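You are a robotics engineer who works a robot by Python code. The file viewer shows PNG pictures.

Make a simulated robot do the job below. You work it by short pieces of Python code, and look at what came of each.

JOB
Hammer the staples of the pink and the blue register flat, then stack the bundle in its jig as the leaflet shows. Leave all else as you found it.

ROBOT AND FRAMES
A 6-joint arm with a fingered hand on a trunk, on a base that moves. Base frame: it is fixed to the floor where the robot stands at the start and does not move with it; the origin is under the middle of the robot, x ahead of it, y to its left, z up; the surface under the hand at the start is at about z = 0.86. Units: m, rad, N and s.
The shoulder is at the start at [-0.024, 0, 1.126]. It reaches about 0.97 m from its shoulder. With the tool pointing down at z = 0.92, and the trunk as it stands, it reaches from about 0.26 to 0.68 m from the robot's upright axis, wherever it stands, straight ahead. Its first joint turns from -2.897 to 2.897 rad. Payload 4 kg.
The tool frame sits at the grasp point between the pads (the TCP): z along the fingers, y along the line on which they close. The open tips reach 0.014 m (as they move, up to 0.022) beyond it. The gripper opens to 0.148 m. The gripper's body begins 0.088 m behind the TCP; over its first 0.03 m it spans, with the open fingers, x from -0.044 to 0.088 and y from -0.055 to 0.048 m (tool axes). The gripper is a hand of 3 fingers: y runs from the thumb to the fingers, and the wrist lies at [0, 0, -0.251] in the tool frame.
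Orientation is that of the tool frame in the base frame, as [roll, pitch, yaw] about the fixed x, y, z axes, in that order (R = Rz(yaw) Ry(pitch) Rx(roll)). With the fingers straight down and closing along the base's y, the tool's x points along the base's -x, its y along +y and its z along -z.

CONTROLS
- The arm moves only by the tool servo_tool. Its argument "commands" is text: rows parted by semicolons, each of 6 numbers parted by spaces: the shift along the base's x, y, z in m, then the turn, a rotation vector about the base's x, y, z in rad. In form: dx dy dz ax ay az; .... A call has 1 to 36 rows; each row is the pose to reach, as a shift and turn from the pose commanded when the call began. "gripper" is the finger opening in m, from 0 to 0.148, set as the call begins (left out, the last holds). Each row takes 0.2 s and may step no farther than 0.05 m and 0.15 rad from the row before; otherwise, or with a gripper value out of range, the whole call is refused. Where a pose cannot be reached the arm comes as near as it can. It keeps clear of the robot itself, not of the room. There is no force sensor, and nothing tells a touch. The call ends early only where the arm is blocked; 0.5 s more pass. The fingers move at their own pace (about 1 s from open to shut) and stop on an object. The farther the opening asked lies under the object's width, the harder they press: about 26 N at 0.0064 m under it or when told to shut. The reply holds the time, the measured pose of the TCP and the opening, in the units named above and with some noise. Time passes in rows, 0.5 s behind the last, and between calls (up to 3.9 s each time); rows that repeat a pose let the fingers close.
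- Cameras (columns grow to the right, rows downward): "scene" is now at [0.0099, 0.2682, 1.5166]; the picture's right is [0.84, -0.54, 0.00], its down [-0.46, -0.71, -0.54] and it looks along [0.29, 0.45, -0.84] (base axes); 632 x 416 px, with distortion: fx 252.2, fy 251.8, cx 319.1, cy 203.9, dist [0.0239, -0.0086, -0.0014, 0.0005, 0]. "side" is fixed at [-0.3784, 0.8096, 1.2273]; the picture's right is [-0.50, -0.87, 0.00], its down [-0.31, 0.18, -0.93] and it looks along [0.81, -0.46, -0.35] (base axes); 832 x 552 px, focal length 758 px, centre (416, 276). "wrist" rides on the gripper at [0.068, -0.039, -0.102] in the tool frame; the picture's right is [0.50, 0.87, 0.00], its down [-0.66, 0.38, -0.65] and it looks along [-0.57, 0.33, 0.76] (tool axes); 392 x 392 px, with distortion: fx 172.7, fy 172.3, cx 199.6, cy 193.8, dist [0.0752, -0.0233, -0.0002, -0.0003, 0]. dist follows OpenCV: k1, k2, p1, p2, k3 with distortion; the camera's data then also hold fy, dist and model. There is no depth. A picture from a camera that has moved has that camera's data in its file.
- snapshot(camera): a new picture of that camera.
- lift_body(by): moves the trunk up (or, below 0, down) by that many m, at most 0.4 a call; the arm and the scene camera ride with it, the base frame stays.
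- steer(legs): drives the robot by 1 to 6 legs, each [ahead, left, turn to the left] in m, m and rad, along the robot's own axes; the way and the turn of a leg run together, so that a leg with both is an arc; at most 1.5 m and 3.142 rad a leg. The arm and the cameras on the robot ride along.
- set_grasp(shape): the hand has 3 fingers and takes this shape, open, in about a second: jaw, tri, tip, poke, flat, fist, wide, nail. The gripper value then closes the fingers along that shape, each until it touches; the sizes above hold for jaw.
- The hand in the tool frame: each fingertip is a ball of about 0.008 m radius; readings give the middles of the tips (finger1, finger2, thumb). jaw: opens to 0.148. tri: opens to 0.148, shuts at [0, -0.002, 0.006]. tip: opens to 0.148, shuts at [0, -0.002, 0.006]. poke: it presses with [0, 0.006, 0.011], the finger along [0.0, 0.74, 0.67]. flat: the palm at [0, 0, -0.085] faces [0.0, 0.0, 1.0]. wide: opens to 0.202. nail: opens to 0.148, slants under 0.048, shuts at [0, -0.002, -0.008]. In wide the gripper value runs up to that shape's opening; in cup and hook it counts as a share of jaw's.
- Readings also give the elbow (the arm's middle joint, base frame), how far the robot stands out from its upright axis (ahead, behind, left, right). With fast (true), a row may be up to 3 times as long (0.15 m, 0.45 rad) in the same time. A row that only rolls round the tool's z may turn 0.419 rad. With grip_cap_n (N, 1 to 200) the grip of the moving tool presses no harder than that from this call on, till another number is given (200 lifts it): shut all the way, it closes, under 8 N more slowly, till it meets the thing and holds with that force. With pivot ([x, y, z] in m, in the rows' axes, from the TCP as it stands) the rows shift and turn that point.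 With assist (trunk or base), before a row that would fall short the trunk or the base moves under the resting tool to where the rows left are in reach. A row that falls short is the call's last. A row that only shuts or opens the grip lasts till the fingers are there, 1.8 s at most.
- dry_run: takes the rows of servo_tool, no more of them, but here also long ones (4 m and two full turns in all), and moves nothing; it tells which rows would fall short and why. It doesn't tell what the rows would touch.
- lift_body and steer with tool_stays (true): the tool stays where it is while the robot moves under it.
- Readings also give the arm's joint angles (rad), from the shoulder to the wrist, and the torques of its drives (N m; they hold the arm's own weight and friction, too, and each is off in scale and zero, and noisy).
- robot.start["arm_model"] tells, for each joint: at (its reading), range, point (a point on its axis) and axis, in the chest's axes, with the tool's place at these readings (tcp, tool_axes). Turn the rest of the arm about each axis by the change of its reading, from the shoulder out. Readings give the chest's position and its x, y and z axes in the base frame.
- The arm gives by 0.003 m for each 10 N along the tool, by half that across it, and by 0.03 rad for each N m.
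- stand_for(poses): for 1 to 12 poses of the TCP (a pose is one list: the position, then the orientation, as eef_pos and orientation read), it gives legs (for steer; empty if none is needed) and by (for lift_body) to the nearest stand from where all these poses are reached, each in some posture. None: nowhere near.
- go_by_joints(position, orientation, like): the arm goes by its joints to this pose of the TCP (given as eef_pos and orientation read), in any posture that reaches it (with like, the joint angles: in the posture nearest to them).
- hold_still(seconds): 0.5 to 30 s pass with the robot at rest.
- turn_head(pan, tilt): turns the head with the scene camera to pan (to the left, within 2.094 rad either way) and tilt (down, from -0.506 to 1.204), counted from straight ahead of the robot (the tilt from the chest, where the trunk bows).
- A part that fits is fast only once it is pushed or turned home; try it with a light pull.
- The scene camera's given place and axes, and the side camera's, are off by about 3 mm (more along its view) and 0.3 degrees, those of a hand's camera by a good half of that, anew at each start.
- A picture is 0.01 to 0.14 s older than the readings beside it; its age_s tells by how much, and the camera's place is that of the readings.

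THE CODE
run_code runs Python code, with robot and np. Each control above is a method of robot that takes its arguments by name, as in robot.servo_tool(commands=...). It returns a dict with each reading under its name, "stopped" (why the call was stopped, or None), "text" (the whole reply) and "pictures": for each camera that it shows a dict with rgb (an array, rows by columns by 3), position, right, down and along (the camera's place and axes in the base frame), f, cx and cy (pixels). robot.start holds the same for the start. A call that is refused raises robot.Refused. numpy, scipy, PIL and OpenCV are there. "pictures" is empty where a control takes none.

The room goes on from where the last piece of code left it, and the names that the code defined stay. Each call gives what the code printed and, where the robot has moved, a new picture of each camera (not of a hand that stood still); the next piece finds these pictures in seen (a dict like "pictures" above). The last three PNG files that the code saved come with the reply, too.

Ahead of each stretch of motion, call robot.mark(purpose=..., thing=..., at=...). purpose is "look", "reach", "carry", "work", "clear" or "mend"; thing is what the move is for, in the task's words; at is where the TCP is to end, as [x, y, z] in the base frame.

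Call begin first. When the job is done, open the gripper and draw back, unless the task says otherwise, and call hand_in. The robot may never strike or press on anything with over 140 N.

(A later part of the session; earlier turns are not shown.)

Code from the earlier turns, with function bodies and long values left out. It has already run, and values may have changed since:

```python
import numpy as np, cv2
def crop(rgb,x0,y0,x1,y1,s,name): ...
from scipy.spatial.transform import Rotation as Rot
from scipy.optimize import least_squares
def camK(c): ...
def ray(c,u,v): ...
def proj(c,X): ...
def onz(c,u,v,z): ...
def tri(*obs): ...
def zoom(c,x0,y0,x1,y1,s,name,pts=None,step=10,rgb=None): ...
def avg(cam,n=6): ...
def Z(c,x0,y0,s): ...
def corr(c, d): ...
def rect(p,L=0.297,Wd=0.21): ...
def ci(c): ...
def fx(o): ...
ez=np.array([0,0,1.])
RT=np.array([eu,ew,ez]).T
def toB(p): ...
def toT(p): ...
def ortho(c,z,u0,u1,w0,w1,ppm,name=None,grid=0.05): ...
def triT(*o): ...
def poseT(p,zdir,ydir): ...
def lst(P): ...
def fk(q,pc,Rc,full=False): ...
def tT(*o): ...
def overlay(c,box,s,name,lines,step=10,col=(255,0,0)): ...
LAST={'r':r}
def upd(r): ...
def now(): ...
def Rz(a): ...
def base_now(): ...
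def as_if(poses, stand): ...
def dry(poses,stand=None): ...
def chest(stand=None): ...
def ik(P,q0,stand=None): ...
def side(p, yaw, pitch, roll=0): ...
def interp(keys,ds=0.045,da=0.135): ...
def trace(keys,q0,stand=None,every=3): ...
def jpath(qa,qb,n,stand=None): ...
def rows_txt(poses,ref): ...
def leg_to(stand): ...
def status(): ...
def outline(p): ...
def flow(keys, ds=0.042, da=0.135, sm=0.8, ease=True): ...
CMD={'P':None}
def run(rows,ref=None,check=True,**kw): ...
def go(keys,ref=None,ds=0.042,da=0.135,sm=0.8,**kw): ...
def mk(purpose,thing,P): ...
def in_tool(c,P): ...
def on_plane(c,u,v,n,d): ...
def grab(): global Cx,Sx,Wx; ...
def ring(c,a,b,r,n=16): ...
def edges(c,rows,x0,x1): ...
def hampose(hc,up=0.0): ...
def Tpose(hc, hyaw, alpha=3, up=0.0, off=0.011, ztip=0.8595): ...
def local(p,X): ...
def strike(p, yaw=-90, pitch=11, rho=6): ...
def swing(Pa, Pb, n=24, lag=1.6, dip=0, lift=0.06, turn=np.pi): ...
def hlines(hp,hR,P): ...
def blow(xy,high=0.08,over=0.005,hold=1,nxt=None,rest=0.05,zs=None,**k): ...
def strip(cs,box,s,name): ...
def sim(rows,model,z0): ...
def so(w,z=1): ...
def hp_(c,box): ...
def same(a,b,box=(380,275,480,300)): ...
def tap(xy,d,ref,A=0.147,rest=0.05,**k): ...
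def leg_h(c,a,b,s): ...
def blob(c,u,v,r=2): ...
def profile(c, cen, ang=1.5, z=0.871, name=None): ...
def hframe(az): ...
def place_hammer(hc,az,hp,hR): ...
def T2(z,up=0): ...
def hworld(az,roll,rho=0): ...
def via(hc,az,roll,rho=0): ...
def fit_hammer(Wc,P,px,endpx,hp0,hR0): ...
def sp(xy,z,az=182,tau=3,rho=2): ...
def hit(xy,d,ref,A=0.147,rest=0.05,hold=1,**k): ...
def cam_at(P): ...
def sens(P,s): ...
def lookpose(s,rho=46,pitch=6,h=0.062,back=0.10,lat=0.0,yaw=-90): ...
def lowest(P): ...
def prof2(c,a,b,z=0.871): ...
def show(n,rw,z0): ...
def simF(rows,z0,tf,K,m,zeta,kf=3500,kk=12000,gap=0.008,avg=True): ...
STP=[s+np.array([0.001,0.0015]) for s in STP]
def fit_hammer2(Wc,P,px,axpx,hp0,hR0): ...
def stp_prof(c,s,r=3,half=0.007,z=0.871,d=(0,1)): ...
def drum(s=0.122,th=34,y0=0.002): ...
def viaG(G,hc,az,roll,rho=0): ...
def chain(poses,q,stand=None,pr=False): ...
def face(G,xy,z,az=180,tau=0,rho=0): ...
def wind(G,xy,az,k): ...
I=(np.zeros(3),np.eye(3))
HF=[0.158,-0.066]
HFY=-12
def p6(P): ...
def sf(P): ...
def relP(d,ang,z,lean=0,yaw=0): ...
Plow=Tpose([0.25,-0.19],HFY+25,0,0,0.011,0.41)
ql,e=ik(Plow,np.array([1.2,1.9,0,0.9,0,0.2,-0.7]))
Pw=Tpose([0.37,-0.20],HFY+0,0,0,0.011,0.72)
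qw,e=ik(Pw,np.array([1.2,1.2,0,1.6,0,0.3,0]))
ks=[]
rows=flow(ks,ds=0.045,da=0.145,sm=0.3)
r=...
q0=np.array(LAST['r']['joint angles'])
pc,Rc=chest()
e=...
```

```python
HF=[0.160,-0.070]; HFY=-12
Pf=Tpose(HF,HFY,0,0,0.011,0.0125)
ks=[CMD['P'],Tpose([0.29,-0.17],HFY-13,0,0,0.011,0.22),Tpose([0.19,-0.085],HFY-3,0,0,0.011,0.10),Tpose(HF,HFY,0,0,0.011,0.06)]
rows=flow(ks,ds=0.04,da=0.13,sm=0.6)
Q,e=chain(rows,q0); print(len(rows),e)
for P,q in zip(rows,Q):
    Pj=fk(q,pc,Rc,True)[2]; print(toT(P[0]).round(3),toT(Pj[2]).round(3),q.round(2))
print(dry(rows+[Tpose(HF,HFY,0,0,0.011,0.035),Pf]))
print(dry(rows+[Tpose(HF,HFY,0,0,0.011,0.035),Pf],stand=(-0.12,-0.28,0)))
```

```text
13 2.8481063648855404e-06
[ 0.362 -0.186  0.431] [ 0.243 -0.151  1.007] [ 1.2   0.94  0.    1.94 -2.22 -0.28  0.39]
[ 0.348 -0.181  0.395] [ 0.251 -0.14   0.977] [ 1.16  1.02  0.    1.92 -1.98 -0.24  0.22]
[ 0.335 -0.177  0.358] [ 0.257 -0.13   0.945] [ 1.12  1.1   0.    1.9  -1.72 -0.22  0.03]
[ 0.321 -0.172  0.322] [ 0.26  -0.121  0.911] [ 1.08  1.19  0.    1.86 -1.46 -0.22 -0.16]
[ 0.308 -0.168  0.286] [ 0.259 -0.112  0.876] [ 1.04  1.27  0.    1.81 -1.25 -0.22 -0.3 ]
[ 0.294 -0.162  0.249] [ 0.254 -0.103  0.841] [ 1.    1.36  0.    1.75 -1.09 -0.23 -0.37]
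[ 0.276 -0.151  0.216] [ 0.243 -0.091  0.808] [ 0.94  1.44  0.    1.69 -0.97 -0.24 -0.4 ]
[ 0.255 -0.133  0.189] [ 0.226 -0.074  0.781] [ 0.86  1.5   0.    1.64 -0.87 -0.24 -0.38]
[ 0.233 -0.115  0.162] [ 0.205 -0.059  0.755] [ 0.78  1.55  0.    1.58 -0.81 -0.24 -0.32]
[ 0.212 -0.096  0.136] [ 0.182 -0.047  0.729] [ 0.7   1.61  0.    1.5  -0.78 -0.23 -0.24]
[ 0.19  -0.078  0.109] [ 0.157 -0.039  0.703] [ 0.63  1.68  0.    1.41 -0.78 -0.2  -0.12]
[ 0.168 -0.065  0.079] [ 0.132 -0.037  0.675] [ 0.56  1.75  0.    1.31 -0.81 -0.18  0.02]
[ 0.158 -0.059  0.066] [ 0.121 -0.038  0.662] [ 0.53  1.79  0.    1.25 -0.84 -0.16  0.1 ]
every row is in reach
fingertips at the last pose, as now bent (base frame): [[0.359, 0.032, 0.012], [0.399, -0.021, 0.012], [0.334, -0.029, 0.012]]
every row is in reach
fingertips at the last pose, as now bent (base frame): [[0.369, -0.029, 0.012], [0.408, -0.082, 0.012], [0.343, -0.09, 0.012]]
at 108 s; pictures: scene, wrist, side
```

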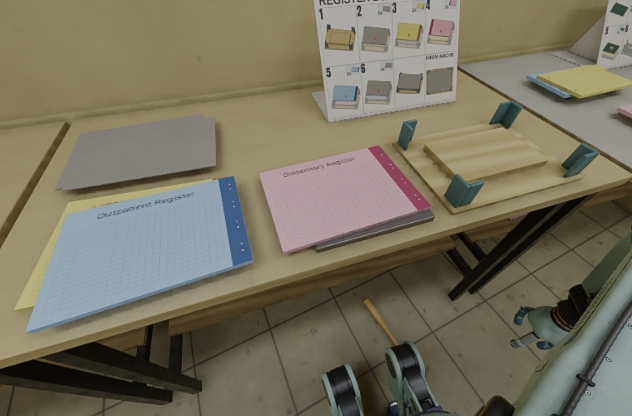

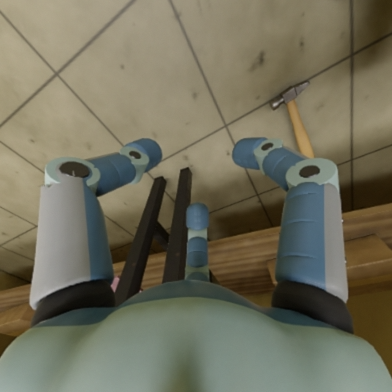

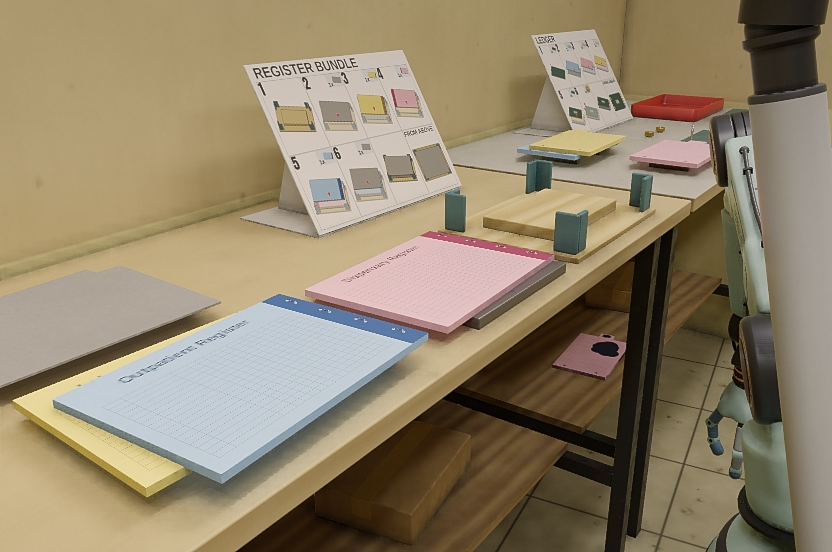

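```python
ks=[CMD['P'],Tpose([0.31,-0.225],HFY-6,0,0,0.011,0.20),Tpose([0.27,-0.19],HFY-3,0,0,0.011,0.085),Tpose(HF,HFY,0,0,0.011,0.052)]
rows=flow(ks,ds=0.04,da=0.13,sm=0.6)
Q,e=chain(rows,q0); print(len(rows),e)
for P,q in zip(rows,Q):
    Pj=fk(q,pc,Rc,True)[2]; E=toT(Pj[2]); print(toT(P[0]).round(3),E.round(3),q.round(2),round(np.hypot(E[1],max(0,0.82-E[2])),3))
mk("mend","hammer",Pf)
r=run(rows,CMD['P'])
grab()
hpW=toB([HF[0],HF[1],0.0125]); hRW=hframe(-HFY)
overlay(Wx,(100,20,392,300),4,'w2.png',hlines(hpW,hRW,I),step=10)
```

```text
15 2.5126566456509023e-06
[ 0.364 -0.191  0.431] [ 0.245 -0.154  1.006] [ 1.21  0.94  0.    1.93 -2.22 -0.28  0.39] 0.154
[ 0.354 -0.195  0.393] [ 0.257 -0.15   0.975] [ 1.2   1.03  0.    1.91 -1.99 -0.25  0.23] 0.15
[ 0.345 -0.199  0.356] [ 0.267 -0.147  0.942] [ 1.18  1.12  0.    1.88 -1.75 -0.23  0.04] 0.147
[ 0.335 -0.203  0.319] [ 0.274 -0.146  0.907] [ 1.16  1.21  0.    1.84 -1.51 -0.22 -0.12] 0.146
[ 0.326 -0.207  0.282] [ 0.277 -0.145  0.871] [ 1.14  1.31  0.    1.79 -1.32 -0.23 -0.25] 0.145
[ 0.316 -0.21   0.245] [ 0.278 -0.145  0.835] [ 1.12  1.4   0.    1.72 -1.18 -0.24 -0.32] 0.145
[ 0.306 -0.211  0.208] [ 0.273 -0.144  0.798] [ 1.09  1.5   0.    1.64 -1.09 -0.24 -0.34] 0.146
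[ 0.295 -0.204  0.172] [ 0.263 -0.138  0.762] [ 1.04  1.59  0.    1.56 -1.04 -0.25 -0.31] 0.15
[ 0.283 -0.193  0.137] [ 0.248 -0.132  0.728] [ 0.99  1.67  0.    1.46 -1.03 -0.24 -0.25] 0.161
[ 0.268 -0.18   0.104] [ 0.229 -0.125  0.695] [ 0.93  1.75  0.    1.35 -1.05 -0.23 -0.15] 0.176
[ 0.245 -0.155  0.085] [ 0.206 -0.107  0.678] [ 0.84  1.79  0.    1.31 -0.99 -0.22 -0.1 ] 0.178
[ 0.22  -0.128  0.077] [ 0.182 -0.084  0.67 ] [ 0.75  1.79  0.    1.29 -0.91 -0.21 -0.07] 0.172
[ 0.195 -0.1    0.069] [ 0.157 -0.065  0.664] [ 0.65  1.8   0.    1.27 -0.87 -0.19 -0.01] 0.169
[ 0.169 -0.072  0.061] [ 0.131 -0.048  0.657] [ 0.56  1.81  0.    1.24 -0.88 -0.17  0.1 ] 0.17
[ 0.158 -0.059  0.058] [ 0.119 -0.042  0.654] [ 0.53  1.81  0.    1.21 -0.9  -0.16  0.17] 0.171
t 111.0 stopped None | TCP [ 0.1576 -0.0612  0.0567] z [-0.     0.006 -1.   ] y [-0.215  0.977  0.006] | grip 0.0586 [[0.0331, 0.0194, 0.0061], [-0.0329, 0.0187, 0.0064], [0.0, -0.0379, 0.0065]]
  base [-0.062 -0.296] -0.006 q [0.532, 1.812, 0.0, 1.22, -0.88, -0.164, 0.131] tau [3.35, -15.61, -0.32, -0.52, 0.0, -0.13, -0.03] chest z 0.8578
at 111 s; pictures: scene, wrist, side, w2.png
```

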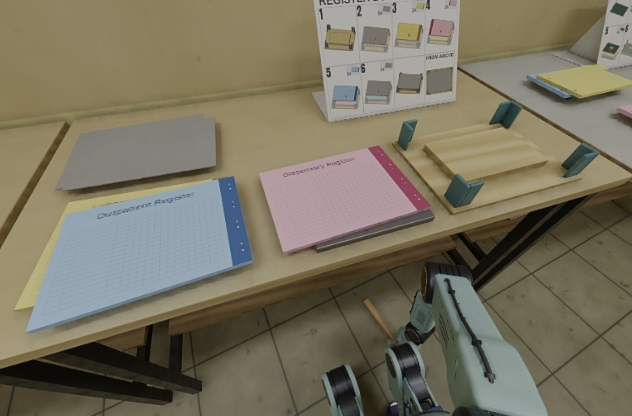

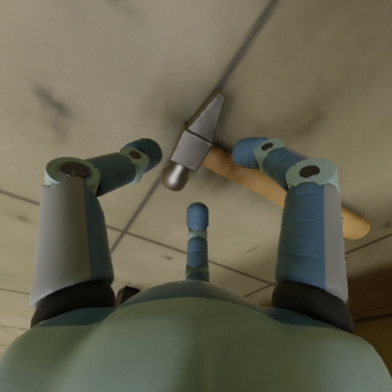

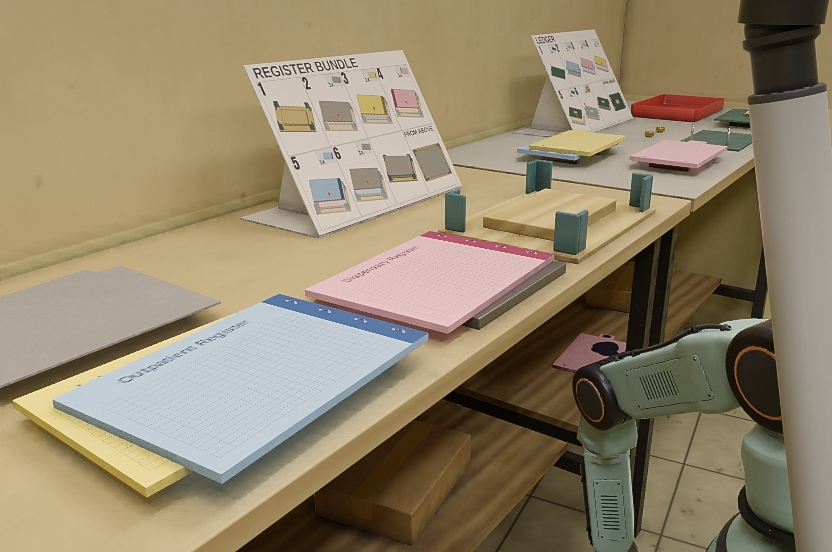

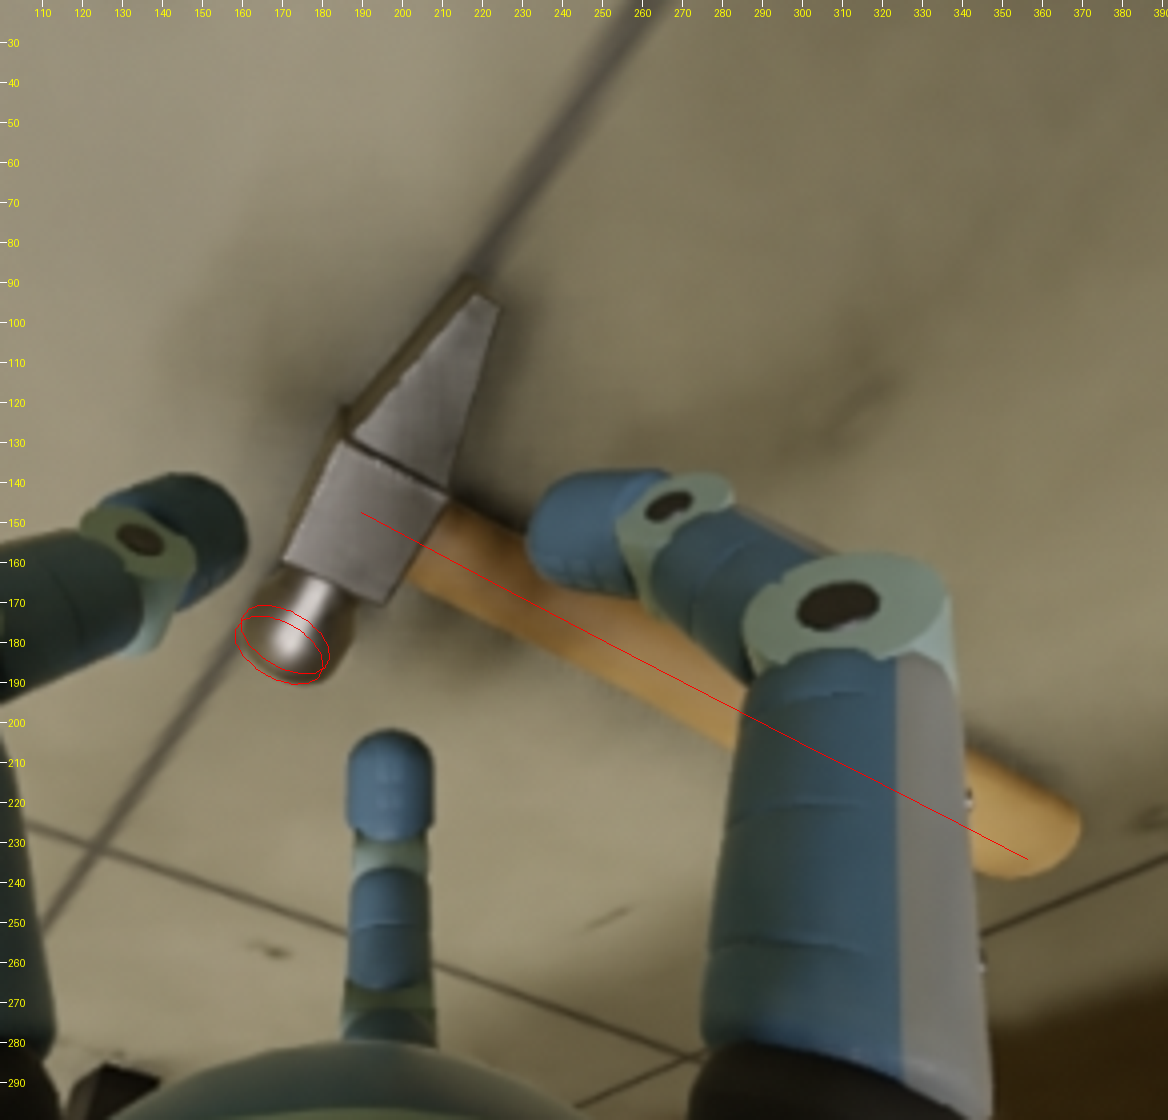

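```python
P=now()
px8=np.array([(185,129),(211.5,143.5),(195,170.5),(169.5,159),(218,92.5),(224,96),(216,87.5),(185,120.5)])+0.5
a,b=P[1].T@(hpW-P[0]),P[1].T@hRW
a,b,res=fit_hammer(Wx,P,px8,(356,229.5),a,b)
print(res); hw=toT(P[0]+P[1]@a); Rw=RT.T@P[1]@b; print(hw.round(4),Rw.round(3))
blk=np.mean([toT(onz(Wx,*p,0.0225)) for p in px8[:4]],0); print(blk.round(4),toT(onz(Wx,356,229.5,0.0125)))
```

```text
[ 0.5 -0.4 -0.4 -0.7 -0.8  0.4 -0.6  0.4  0.6  0.2  0.7  0.5 -0.4  0.1
 -0.1 -0.   0.4 -0.2  0.1 -0.6  0.8]
[ 0.16   -0.0712  0.0109] [[ 0.973 -0.228 -0.022]
 [ 0.228  0.973  0.016]
 [ 0.018 -0.021  1.   ]]
[ 0.1586 -0.0704  0.0225] [0.10363149 0.16614104 0.0125    ]
at 111 s; pictures: none, as the robot has not moved
```

```python
HF=[0.1593,-0.0708]; HFY=-13
Pf=Tpose(HF,HFY,0,0,0.011,0.0128)
def Pup(dz): return (Pf[0]+ez*dz,Pf[1])
r=run([Pup(0.025),Pup(0.012),Pup(0.004),Pf],CMD['P'])
if r is not None and not r['stopped']:
    r=run([Pf],Pf,gripper=0.022)
    r=run([Pup(0.006),Pup(0.018),Pup(0.035),Pup(0.05)],Pf)
grab(); zoom(Wx,100,40,392,280,4,'w.png')
```

```text
t 112.1 stopped None | TCP [ 0.1574 -0.0595  0.0176] z [-0.004  0.006 -1.   ] y [-0.231  0.973  0.007] | grip 0.0586 [[0.0331, 0.0194, 0.0061], [-0.0329, 0.0187, 0.0064], [0.0, -0.0379, 0.0065]]
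  base [-0.062 -0.296] -0.006 q [0.52, 1.944, 0.0, 1.007, -1.374, -0.127, 0.623] tau [2.62, -14.95, -0.33, -1.65, 0.0, 0.01, -0.02] chest z 0.8577
t 114.0 stopped None | TCP [ 0.1567 -0.0597  0.0172] z [-0.002  0.005 -1.   ] y [-0.231  0.973  0.006] | grip 0.0364 [[0.0183, 0.0137, 0.0042], [-0.0161, 0.0104, 0.0031], [0.0003, -0.0246, 0.0046]]
  base [-0.062 -0.296] -0.006 q [0.52, 1.948, 0.0, 1.0, -1.398, -0.126, 0.649] tau [2.31, -16.78, -0.12, -1.92, -0.14, -0.19, 0.01] chest z 0.8578
t 115.8 stopped None | TCP [ 0.1582 -0.0602  0.069 ] z [ 0.001 -0.001 -1.   ] y [-0.232  0.973 -0.002] | grip 0.0371 [[0.019, 0.0117, 0.0043], [-0.0161, 0.0104, 0.0031], [0.0003, -0.0246, 0.0046]]
  base [-0.062 -0.296] -0.006 q [0.536, 1.778, 0.0, 1.271, -0.81, -0.171, 0.04] tau [2.9, -17.41, -0.41, -1.11, 0.02, -0.27, -0.05] chest z 0.8578
at 116 s; pictures: scene, wrist, side, w.png
```

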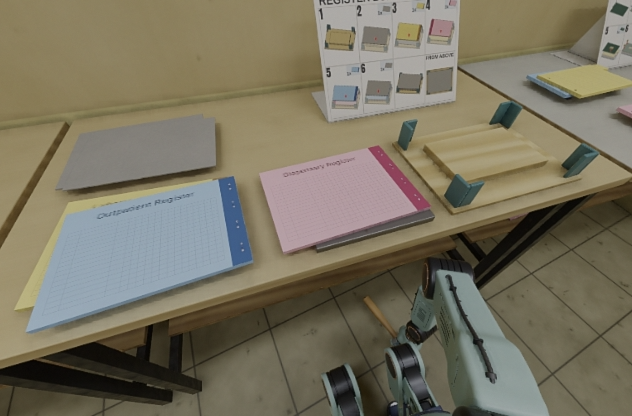

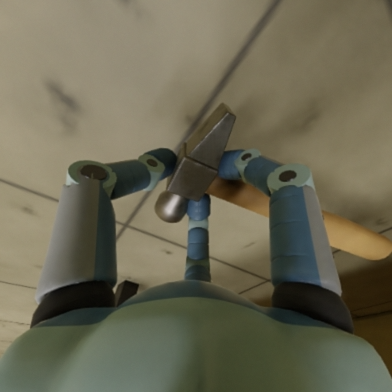

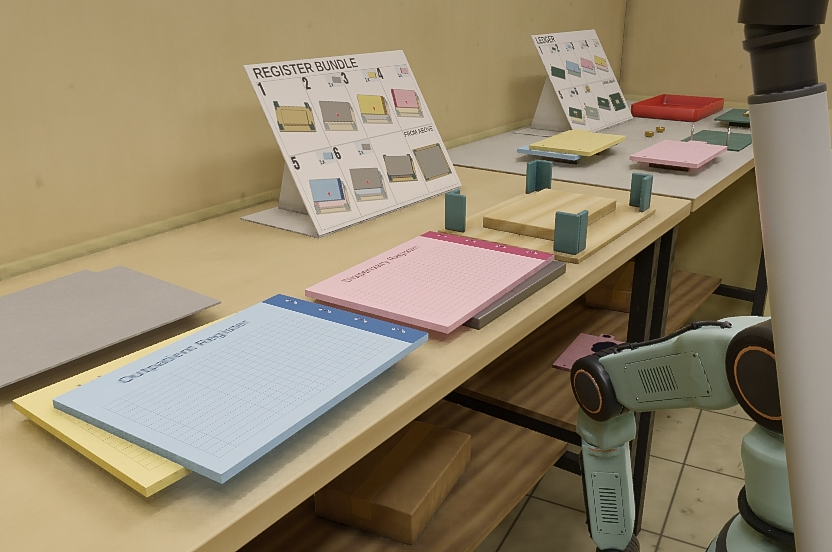

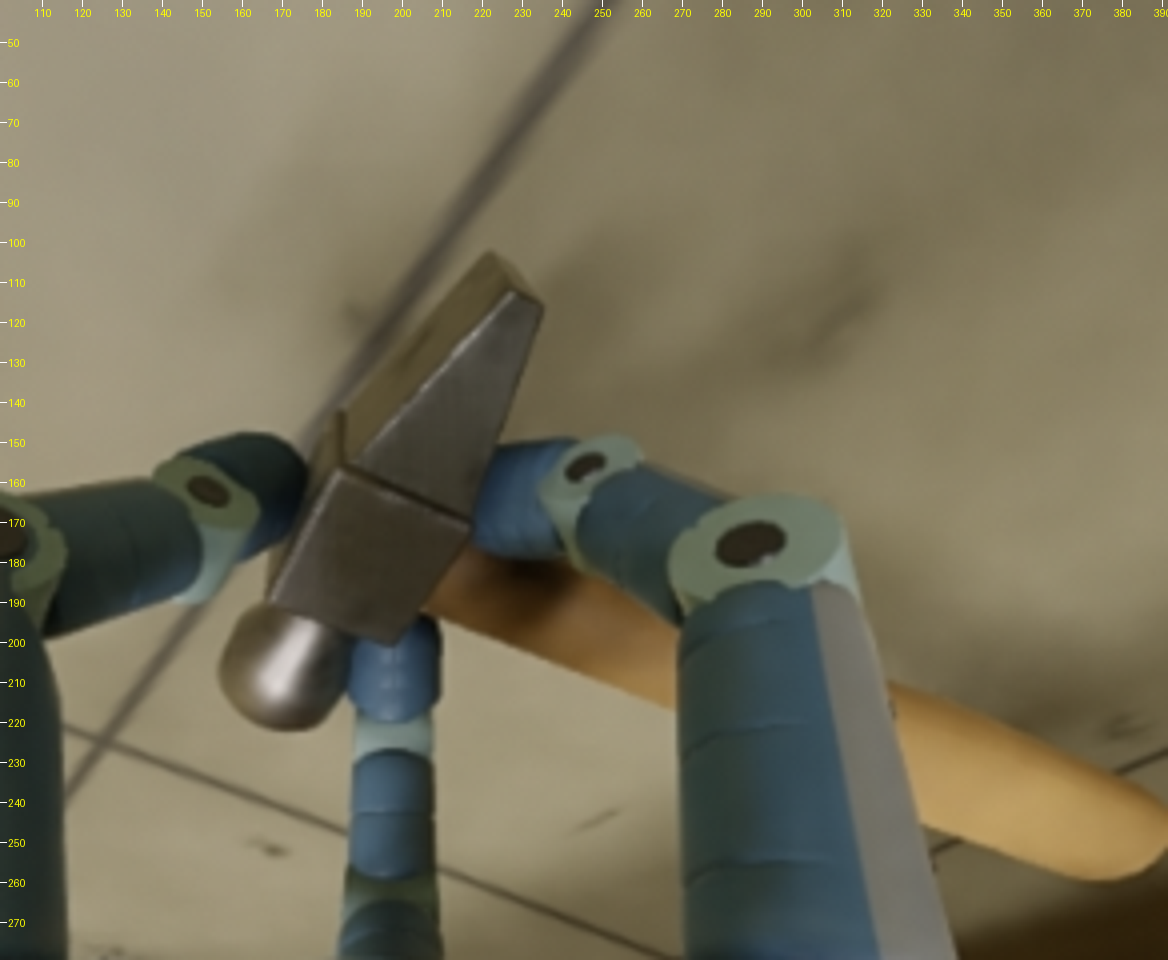

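```python
P=now()
px8=np.array([(184.5,156),(217,171),(197,200.5),(167,189.5),(227.5,112),(235,116),(222,102),(184.5,141.5)])+0.5
hp=np.array([0,-0.005,0.004]); hR=np.array([[-1,0,0],[0,1,0],[0,0,-1.]])
for _ in range(3): hp,hR,res=fit_hammer(Wx,P,px8,(379,251),hp,hR)
print(hp.round(4),hR.round(3),res)
def wristpath(pos,wr,q,stand=None):
    pc,Rc=chest(stand); out=[];Q=[]
    for p,w_ in zip(pos,wr):
        def f(x): return fk(np.array([x[0],x[1],0,x[2],*w_]),pc,Rc)[0]-toB(p)
        o=least_squares(f,q[[0,1,3]]); q=np.array([o.x[0],o.x[1],0,o.x[2],*w_]); Q.append(q); out.append(fk(q,pc,Rc))
    return out,np.array(Q)
q0=np.array(LAST['r']['joint angles']); pc,Rc=chest()
pk=np.array([toT(CMD['P'][0]),[0.22,-0.125,0.085],[0.28,-0.19,0.11],[0.32,-0.22,0.21],[0.36,-0.22,0.33],[0.39,-0.21,0.45]])
wk=np.array([q0[4:],[-0.8,-0.18,0.2],[-0.6,-0.15,0.3],[-0.1,-0.05,0.2],[0.4,0.12,0.1],[0.6,0.33,0.3]])
ks,Q=wristpath(pk,wk,q0); ks[0]=CMD['P']
rows=flow(ks,ds=0.04,da=0.14,sm=0.4); Q,e=chain(rows,q0); print(len(rows),e)
for P,q in zip(rows,Q):
    E=toT(fk(q,pc,Rc,True)[2][2]); print(toT(P[0]).round(3),(RT.T@P[1][:,2]).round(2),toT(P[0]+P[1]@(hp+0.255*hR[:,1])).round(3),q.round(2),round(np.hypot(E[1],max(0,0.82-E[2])),3))
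print(dry(rows))
```

```text
[ 0.0009 -0.008   0.0071] [[-0.999  0.028  0.022]
 [ 0.029  0.998  0.049]
 [-0.021  0.05  -0.999]] [ 0.8 -0.8  0.3 -1.1 -0.4  0.  -1.6 -0.1  0.3  0.3  0.6  0.7 -0.2  0.8
 -0.6  0.2  0.5 -0.4 -0.   0.   0. ]
19 0.0629396101824074
[ 0.17  -0.073  0.072] [ 0.   -0.01 -1.  ] [0.124 0.169 0.051] [ 0.57  1.77  0.    1.29 -0.78 -0.18  0.06] 0.158
[ 0.193 -0.098  0.078] [ 0.01 -0.02 -1.  ] [0.18  0.148 0.054] [ 0.64  1.77  0.    1.31 -0.77 -0.18  0.11] 0.158
[ 0.216 -0.121  0.084] [ 0.02 -0.03 -1.  ] [0.236 0.124 0.058] [ 0.71  1.77  0.    1.33 -0.78 -0.18  0.18] 0.159
[ 0.234 -0.141  0.091] [ 0.03 -0.04 -1.  ] [0.286 0.1   0.063] [ 0.77  1.76  0.    1.35 -0.73 -0.18  0.2 ] 0.159
[ 0.251 -0.159  0.098] [ 0.05 -0.05 -1.  ] [0.334 0.073 0.07 ] [ 0.82  1.75  0.    1.36 -0.67 -0.17  0.22] 0.16
[ 0.268 -0.177  0.105] [ 0.06 -0.07 -1.  ] [0.381 0.042 0.077] [ 0.87  1.74  0.    1.37 -0.62 -0.16  0.26] 0.163
[ 0.282 -0.191  0.118] [ 0.07 -0.09 -0.99] [0.423 0.01  0.09 ] [ 0.91  1.71  0.    1.4  -0.56 -0.15  0.29] 0.159
[ 0.293 -0.2    0.143] [ 0.08 -0.12 -0.99] [ 0.46  -0.019  0.114] [ 0.94  1.65  0.    1.47 -0.45 -0.13  0.29] 0.143
[ 0.303 -0.208  0.168] [ 0.08 -0.15 -0.99] [ 0.493 -0.05   0.14 ] [ 0.96  1.59  0.    1.53 -0.35 -0.1   0.28] 0.13
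[ 0.314 -0.215  0.194] [ 0.08 -0.17 -0.98] [ 0.522 -0.085  0.167] [ 0.99  1.52  0.    1.59 -0.23 -0.07  0.27] 0.121
[ 0.324 -0.22   0.222] [ 0.07 -0.19 -0.98] [ 0.548 -0.118  0.198] [ 1.02  1.45  0.    1.64 -0.25 -0.04  0.39] 0.118
[ 0.334 -0.22   0.253] [ 0.06 -0.19 -0.98] [ 0.57  -0.148  0.233] [ 1.05  1.38  0.    1.69 -1.39 -0.02  1.64] 0.121
[ 0.345 -0.22   0.284] [ 0.05 -0.18 -0.98] [ 0.588 -0.179  0.267] [ 1.08  1.31  0.    1.73 -2.48 -0.05  2.82] 0.125
[ 0.355 -0.22   0.314] [ 0.03 -0.18 -0.98] [ 0.602 -0.211  0.301] [ 1.11  1.23  0.    1.77 -2.56 -0.09  3.  ] 0.132
[ 0.364 -0.219  0.345] [ 0.02 -0.16 -0.99] [ 0.61  -0.242  0.334] [ 1.15  1.16  0.    1.81 -2.46 -0.12  3.  ] 0.14
[ 0.371 -0.216  0.375] [ 0.01 -0.13 -0.99] [ 0.613 -0.271  0.366] [ 1.19  1.09  0.    1.86 -2.37 -0.17  3.  ] 0.149
[ 0.379 -0.214  0.406] [ 0.01 -0.1  -1.  ] [ 0.611 -0.298  0.396] [ 1.22  1.02  0.    1.9  -2.27 -0.21  3.  ] 0.158
[ 0.387 -0.211  0.436] [ 0.   -0.07 -1.  ] [ 0.606 -0.324  0.424] [ 1.26  0.95  0.    1.94 -2.17 -0.24  3.  ] 0.167
[ 0.39 -0.21  0.45] [ 0.   -0.05 -1.  ] [ 0.603 -0.335  0.437] [ 1.27  0.92  0.    1.96 -2.13 -0.25  3.  ] 0.171
would fall short: row 16, 17, 18, 19 (row 16: joint 6 at its end (1 is at the shoulder); short by 0.012 m and 0.052 rad; another posture of the arm reaches the last pose; with assist the robot looks for a place from which the rows are in reach)
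fingertips at the last pose, as now bent (base frame): [[0.341, -0.293, 0.445], [0.306, -0.287, 0.447], [0.327, -0.254, 0.443]]
at 116 s; pictures: scene, wrist, side
```

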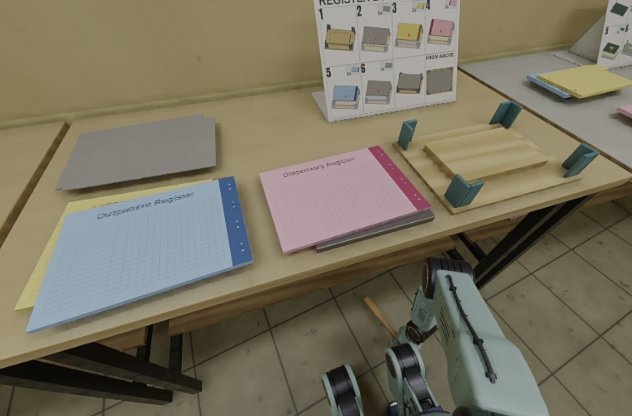

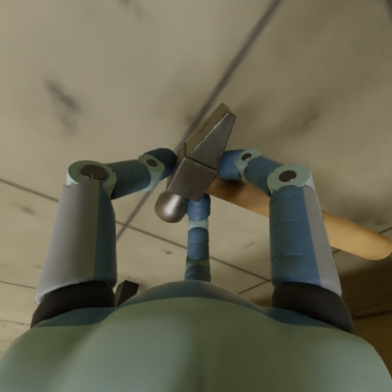

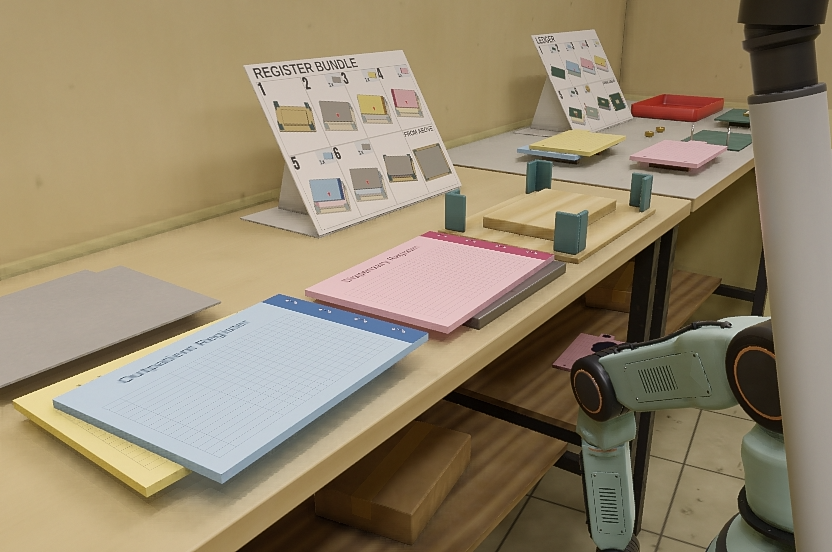

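```python
from scipy.interpolate import PchipInterpolator
def jrows(Qk,ds=0.04,da=0.14,dq=0.2,stand=None,ease=True):
    pc,Rc=chest(stand); Qk=np.array(Qk,float)
    t=np.r_[0,np.cumsum(np.linalg.norm(np.diff(Qk,axis=0),axis=1))]; f=PchipInterpolator(t,Qk)
    T=np.linspace(0,t[-1],400); Qd=f(T); D=[fk(q,pc,Rc) for q in Qd]
    c=np.r_[0,np.cumsum([max(np.linalg.norm(b[0]-a[0])/ds,Rot.from_matrix(b[1]@a[1].T).magnitude()/da,np.abs(q2-q1).max()/dq) for a,b,q1,q2 in zip(D[:-1],D[1:],Qd[:-1],Qd[1:])])]
    n=int(np.ceil(c[-1]+1)); w=np.ones(n); w[0]=.55; w[-1]=.45
    Q=f(np.interp(np.cumsum(w)/w.sum()*c[-1],c,T)); return [fk(q,pc,Rc) for q in Q],Q
pk=np.array([toT(CMD['P'][0]),[0.22,-0.13,0.085],[0.28,-0.215,0.11],[0.31,-0.25,0.20],[0.36,-0.26,0.32],[0.41,-0.22,0.45]])
wk=np.array([q0[4:],[-0.5,-0.2,-0.15],[0.3,-0.17,-0.65],[0.6,0.12,-0.55],[0.65,0.28,-0.2],[0.6,0.36,0.2]])
ks,Qk=wristpath(pk,wk,q0); Qk[0]=q0
rows,Qr=jrows(Qk,dq=0.25); Q,e=chain(rows,q0); print(len(rows),e,np.abs(Q-Qr).max())
for P,q in zip(rows,Q):
    E=toT(fk(q,pc,Rc,True)[2][2]); print(toT(P[0]).round(3),(RT.T@P[1][:,2]).round(2),toT(P[0]+P[1]@(hp+0.255*hR[:,1])).round(3),q.round(2),round(np.hypot(E[1],max(0,0.82-E[2])),3))
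print(robot.dry_run(commands=rows_txt(rows,CMD['P']))['text'])
```

```text
20 2.7765204878106507e-06 0.0002693224503540481
[ 0.174 -0.077  0.073] [ 0.01 -0.01 -1.  ] [0.126 0.164 0.051] [ 0.58  1.78  0.    1.29 -0.75 -0.18  0.  ] 0.159
[ 0.199 -0.106  0.079] [ 0.03 -0.02 -1.  ] [0.181 0.139 0.055] [ 0.66  1.77  0.    1.33 -0.63 -0.19 -0.07] 0.159
[ 0.224 -0.134  0.086] [ 0.06 -0.04 -1.  ] [0.239 0.111 0.058] [ 0.72  1.77  0.    1.36 -0.47 -0.2  -0.17] 0.159
[ 0.247 -0.158  0.093] [ 0.11 -0.07 -0.99] [0.289 0.084 0.06 ] [ 0.77  1.76  0.    1.37 -0.23 -0.2  -0.35] 0.161
[ 0.263 -0.179  0.099] [ 0.14 -0.11 -0.98] [0.329 0.057 0.06 ] [ 0.81  1.76  0.    1.38  0.02 -0.19 -0.53] 0.162
[ 0.275 -0.201  0.105] [ 0.15 -0.16 -0.98] [0.371 0.023 0.064] [ 0.84  1.75  0.    1.4   0.22 -0.18 -0.63] 0.164
[ 0.282 -0.22   0.112] [ 0.14 -0.19 -0.97] [ 0.408 -0.012  0.07 ] [ 0.88  1.74  0.    1.41  0.33 -0.16 -0.65] 0.165
[ 0.287 -0.233  0.125] [ 0.11 -0.22 -0.97] [ 0.441 -0.044  0.08 ] [ 0.92  1.71  0.    1.43  0.41 -0.12 -0.64] 0.161
[ 0.293 -0.241  0.142] [ 0.06 -0.23 -0.97] [ 0.469 -0.074  0.094] [ 0.96  1.67  0.    1.46  0.48 -0.05 -0.62] 0.155
[ 0.298 -0.246  0.162] [ 0.01 -0.23 -0.97] [ 0.494 -0.104  0.111] [ 1.01  1.62  0.    1.49  0.53  0.02 -0.6 ] 0.15
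[ 0.305 -0.249  0.186] [-0.04 -0.21 -0.98] [ 0.517 -0.133  0.132] [ 1.06  1.57  0.    1.52  0.58  0.09 -0.57] 0.148
[ 0.316 -0.252  0.215] [-0.08 -0.18 -0.98] [ 0.542 -0.165  0.161] [ 1.11  1.5   0.    1.56  0.61  0.15 -0.52] 0.152
[ 0.328 -0.258  0.241] [-0.09 -0.16 -0.98] [ 0.563 -0.201  0.189] [ 1.16  1.44  0.    1.6   0.63  0.19 -0.45] 0.162
[ 0.339 -0.262  0.267] [-0.1  -0.14 -0.99] [ 0.58  -0.238  0.219] [ 1.21  1.38  0.    1.64  0.64  0.22 -0.37] 0.173
[ 0.35  -0.264  0.296] [-0.1  -0.12 -0.99] [ 0.594 -0.272  0.251] [ 1.24  1.32  0.    1.67  0.65  0.26 -0.28] 0.181
[ 0.364 -0.257  0.329] [-0.09 -0.09 -0.99] [ 0.605 -0.296  0.291] [ 1.27  1.24  0.    1.71  0.65  0.29 -0.17] 0.183
[ 0.377 -0.247  0.364] [-0.07 -0.07 -1.  ] [ 0.614 -0.31   0.332] [ 1.28  1.15  0.    1.75  0.64  0.32 -0.06] 0.182
[ 0.391 -0.236  0.399] [-0.04 -0.05 -1.  ] [ 0.622 -0.321  0.374] [1.29 1.07 0.   1.78 0.63 0.34 0.05] 0.181
[ 0.404 -0.225  0.434] [-0.01 -0.04 -1.  ] [ 0.628 -0.328  0.416] [1.29 0.99 0.   1.81 0.61 0.35 0.15] 0.179
[ 0.41 -0.22  0.45] [ 0.01 -0.03 -1.  ] [ 0.631 -0.33   0.436] [1.29 0.95 0.   1.82 0.6  0.36 0.2 ] 0.178
every row is in reach
fingertips at the last pose, as now bent (base frame): [[0.342, -0.315, 0.445], [0.306, -0.312, 0.447], [0.325, -0.277, 0.444]]
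at 116 s; pictures: scene, wrist, side
```

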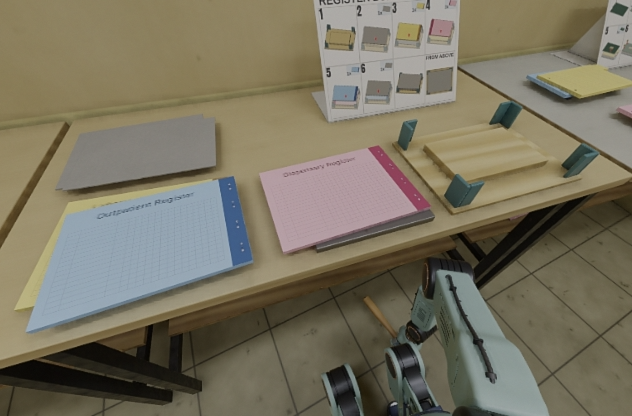

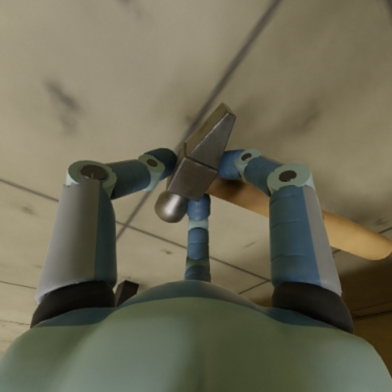

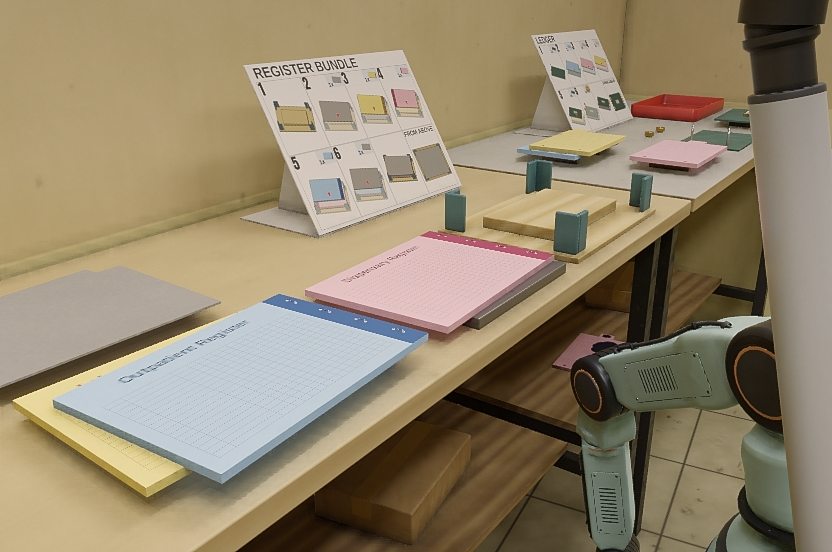

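```python
mk("mend","hammer",(rows[-1][0]+ez*0.275,None))
r=run(rows,CMD['P'])
if r is not None and not r['stopped']:
    r=upd(robot.lift_body(by=0.275)); status(); CMD['P']=now(); print(r['trunk travel left (down, up)'])
grab()
overlay(Wx,(0,0,392,392),2,'w2.png',hlines(hp,hR,now()),step=20)
```

```text
t 120.4 stopped None | TCP [ 0.4098 -0.2199  0.4496] z [ 0.003 -0.024 -1.   ] y [ 0.883 -0.47   0.014] | grip 0.037 [[0.0192, 0.0106, 0.0043], [-0.0182, 0.0096, 0.003], [0.0003, -0.0246, 0.0046]]
  base [-0.062 -0.296] -0.006 q [1.3, 0.953, 0.0, 1.815, 0.616, 0.374, 0.178] tau [6.05, -20.42, -0.32, -4.71, -0.17, -0.2, -0.04] chest z 0.8577
t 124.2 stopped None | TCP [ 0.41   -0.22    0.7219] z [ 0.011 -0.035 -0.999] y [ 0.882 -0.47   0.027] | grip 0.037 [[0.0192, 0.0106, 0.0043], [-0.0185, 0.0095, 0.0045], [0.0003, -0.0246, 0.0046]]
  base [-0.062 -0.296] -0.006 q [1.3, 0.984, 0.0, 1.81, 0.288, 0.325, 0.48] tau [3.15, -21.98, -0.39, -4.71, -0.01, -0.36, -0.03] chest z 1.1298
[-0.275, 0.042]
at 124 s; pictures: scene, wrist, side, w2.png
```

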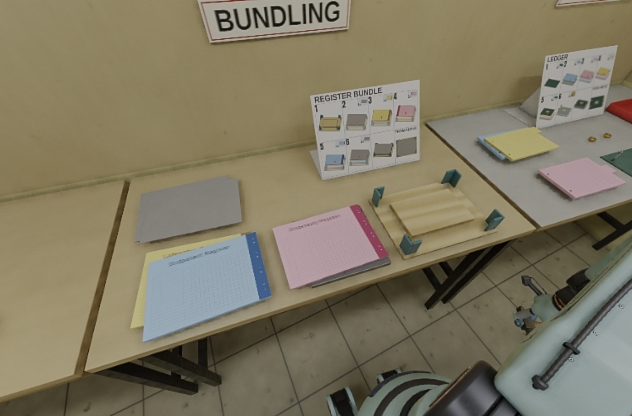

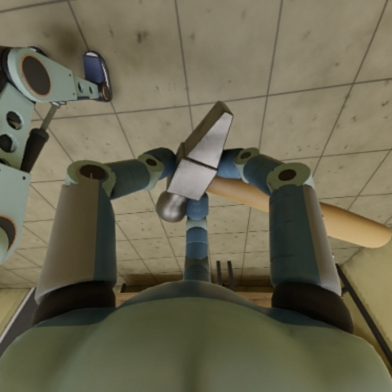

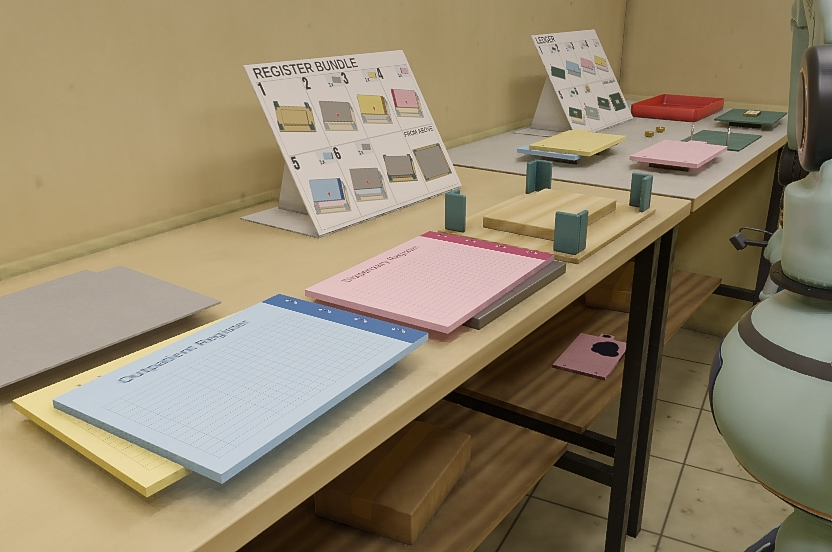

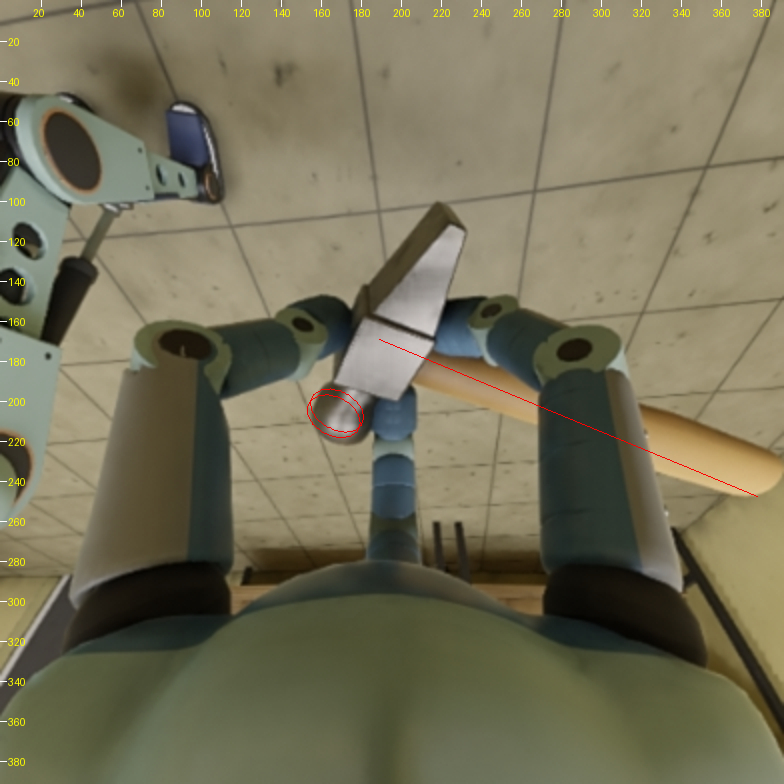

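```python
zoom(Wx,100,40,392,280,4,'w.png')
ortho(Cx,0.848,0.3,0.8,-0.1,0.4,1800,'o.png')
PH=[0.497,0.108]
G=drum(0.122,35)
for st in ((0.10,-0.35,0),(0.15,-0.40,0),(0.2,-0.45,0),(0.25,-0.5,0)):
    print(st)
    for az in (170,180):
        q,e=ik(via([PH[0],PH[1],0.8605],az,0),np.array([0.7,0.8,0,1.5,0.1,0.8,2.4]),st); print('  lay',az,q.round(2),round(e,3))
        Pg=viaG(G,[PH[0],PH[1],0.8605],az,0); F=hframe(az)
        for P in (Pg,(Pg[0]-F[:,0]*0.06,Pg[1])):
            q,e=ik(P,np.array([1.1,1.2,0,1.7,1.5,1.6,1.6]),st); print('  pick',az,q.round(2),round(e,3))
    for az in (135,150):
        for s in (STP[0],STP[3]):
            q,e=ik(wind(G,s,az,0),np.array([-.7,0.8,0,1.7,-1.4,1.0,-0.7]),st); Q,e=chain([wind(G,s,az,k) for k in (-0.2,0,0.5,1,1.4)],q,st); print('  hit',az,Q[1].round(2),(Q[3]-Q[1]).round(2),round(e,3))
```

```text
(0.1, -0.35, 0)
  lay 170 [0.68 0.87 0.   1.27 0.05 0.93 2.64] 0.0
  pick 170 [1.24 1.28 0.   1.55 1.5  1.72 1.83] 0.0
  pick 170 [1.29 1.35 0.   1.31 1.48 1.75 1.99] 0.0
  lay 180 [0.68 0.87 0.   1.28 0.04 0.92 2.47] 0.0
  pick 180 [1.24 1.36 0.   1.27 1.37 1.81 1.99] 0.0
  pick 180 [1.27 1.49 0.   0.93 1.4  1.86 2.21] 0.0
  hit 135 [-0.9   0.52  0.    2.31 -1.33  1.05 -0.25] [-0.17 -0.09  0.   -0.03  0.06  0.52 -0.07] 0.0
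  hit 135 [-0.66  0.63  0.    1.95 -1.39  1.   -0.56] [-0.14 -0.09  0.    0.02 -0.11  0.46  0.02] 0.0
  hit 150 [-0.89  0.45  0.    2.57 -1.69  1.   -0.07] [-0.23 -0.13  0.    0.    0.22  0.48 -0.12] 0.014
  hit 150 [-0.6   0.52  0.    2.22 -1.8   0.88 -0.38] [-0.16 -0.13  0.    0.08 -0.    0.46  0.  ] 0.0
(0.15, -0.4, 0)
  lay 170 [0.57 0.89 0.   1.21 0.04 0.97 2.76] 0.0
  pick 170 [1.11 1.23 0.   1.67 1.61 1.68 1.76] 0.0
  pick 170 [1.18 1.29 0.   1.47 1.57 1.7  1.9 ] 0.0
  lay 180 [0.57 0.89 0.   1.21 0.03 0.96 2.59] 0.0
  pick 180 [1.13 1.3  0.   1.42 1.46 1.74 1.92] 0.0
  pick 180 [1.17 1.4  0.   1.14 1.45 1.78 2.1 ] 0.0
  hit 135 [-0.88  0.6   0.    2.08 -1.27  1.08 -0.42] [-0.15 -0.07  0.   -0.03 -0.04  0.5  -0.04] 0.0
  hit 135 [-0.67  0.75  0.    1.68 -1.29  1.05 -0.74] [-0.12 -0.08  0.    0.02 -0.2   0.43  0.05] 0.0
  hit 150 [-0.87  0.5   0.    2.36 -1.61  0.99 -0.25] [-0.19 -0.11  0.    0.02  0.08  0.48 -0.06] 0.0
  hit 150 [-0.63  0.61  0.    1.98 -1.65  0.87 -0.57] [-0.13 -0.12  0.    0.08 -0.12  0.44  0.06] 0.0
(0.2, -0.45, 0)
  lay 170 [0.46 0.94 0.   1.09 0.03 1.03 2.87] 0.0
  pick 170 [0.97 1.2  0.   1.75 1.75 1.66 1.71] 0.0
  pick 170 [1.05 1.25 0.   1.58 1.68 1.66 1.83] 0.0
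  lay 180 [0.46 0.94 0.   1.1  0.02 1.02 2.7 ] 0.0
  pick 180 [1.   1.26 0.   1.52 1.56 1.69 1.86] 0.0
  pick 180 [1.06 1.34 0.   1.28 1.54 1.72 2.02] 0.0
  hit 135 [-0.87  0.7   0.    1.83 -1.21  1.13 -0.58] [-0.13 -0.06  0.   -0.03 -0.13  0.47 -0.01] 0.0
  hit 135 [-0.69  0.89  0.    1.36 -1.19  1.11 -0.93] [-0.1  -0.07  0.    0.02 -0.28  0.37  0.07] 0.0
  hit 150 [-0.86  0.58  0.    2.13 -1.52  0.98 -0.44] [-0.15 -0.1   0.    0.03 -0.04  0.47 -0.01] 0.0
  hit 150 [-0.65  0.72  0.    1.72 -1.5   0.89 -0.77] [-0.12 -0.11  0.    0.09 -0.22  0.41  0.12] 0.0
(0.25, -0.5, 0)
  lay 170 [0.36 1.03 0.   0.9  0.02 1.14 2.97] 0.0
  pick 170 [0.82 1.18 0.   1.79 1.9  1.64 1.68] 0.0
  pick 170 [0.92 1.22 0.   1.64 1.81 1.63 1.79] 0.0
  lay 180 [0.36 1.02 0.   0.91 0.01 1.12 2.8 ] 0.0
  pick 180 [0.87 1.23 0.   1.57 1.69 1.64 1.83] 0.0
  pick 180 [0.94 1.29 0.   1.37 1.64 1.66 1.98] 0.0
  hit 135 [-0.86  0.82  0.    1.54 -1.15  1.19 -0.75] [-0.11 -0.05  0.   -0.03 -0.22  0.43  0.  ] 0.0
  hit 135 [-0.7   1.09  0.    0.92 -1.09  1.22 -1.15] [-0.09 -0.07  0.    0.03 -0.36  0.29  0.07] 0.0
  hit 150 [-0.85  0.68  0.    1.88 -1.43  0.99 -0.62] [-0.13 -0.09  0.    0.04 -0.14  0.45  0.04] 0.0
  hit 150 [-0.67  0.86  0.    1.41 -1.36  0.92 -0.99] [-0.1  -0.11  0.    0.1  -0.32  0.36  0.17] 0.0
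at 124 s; pictures: w.png, o.png
```

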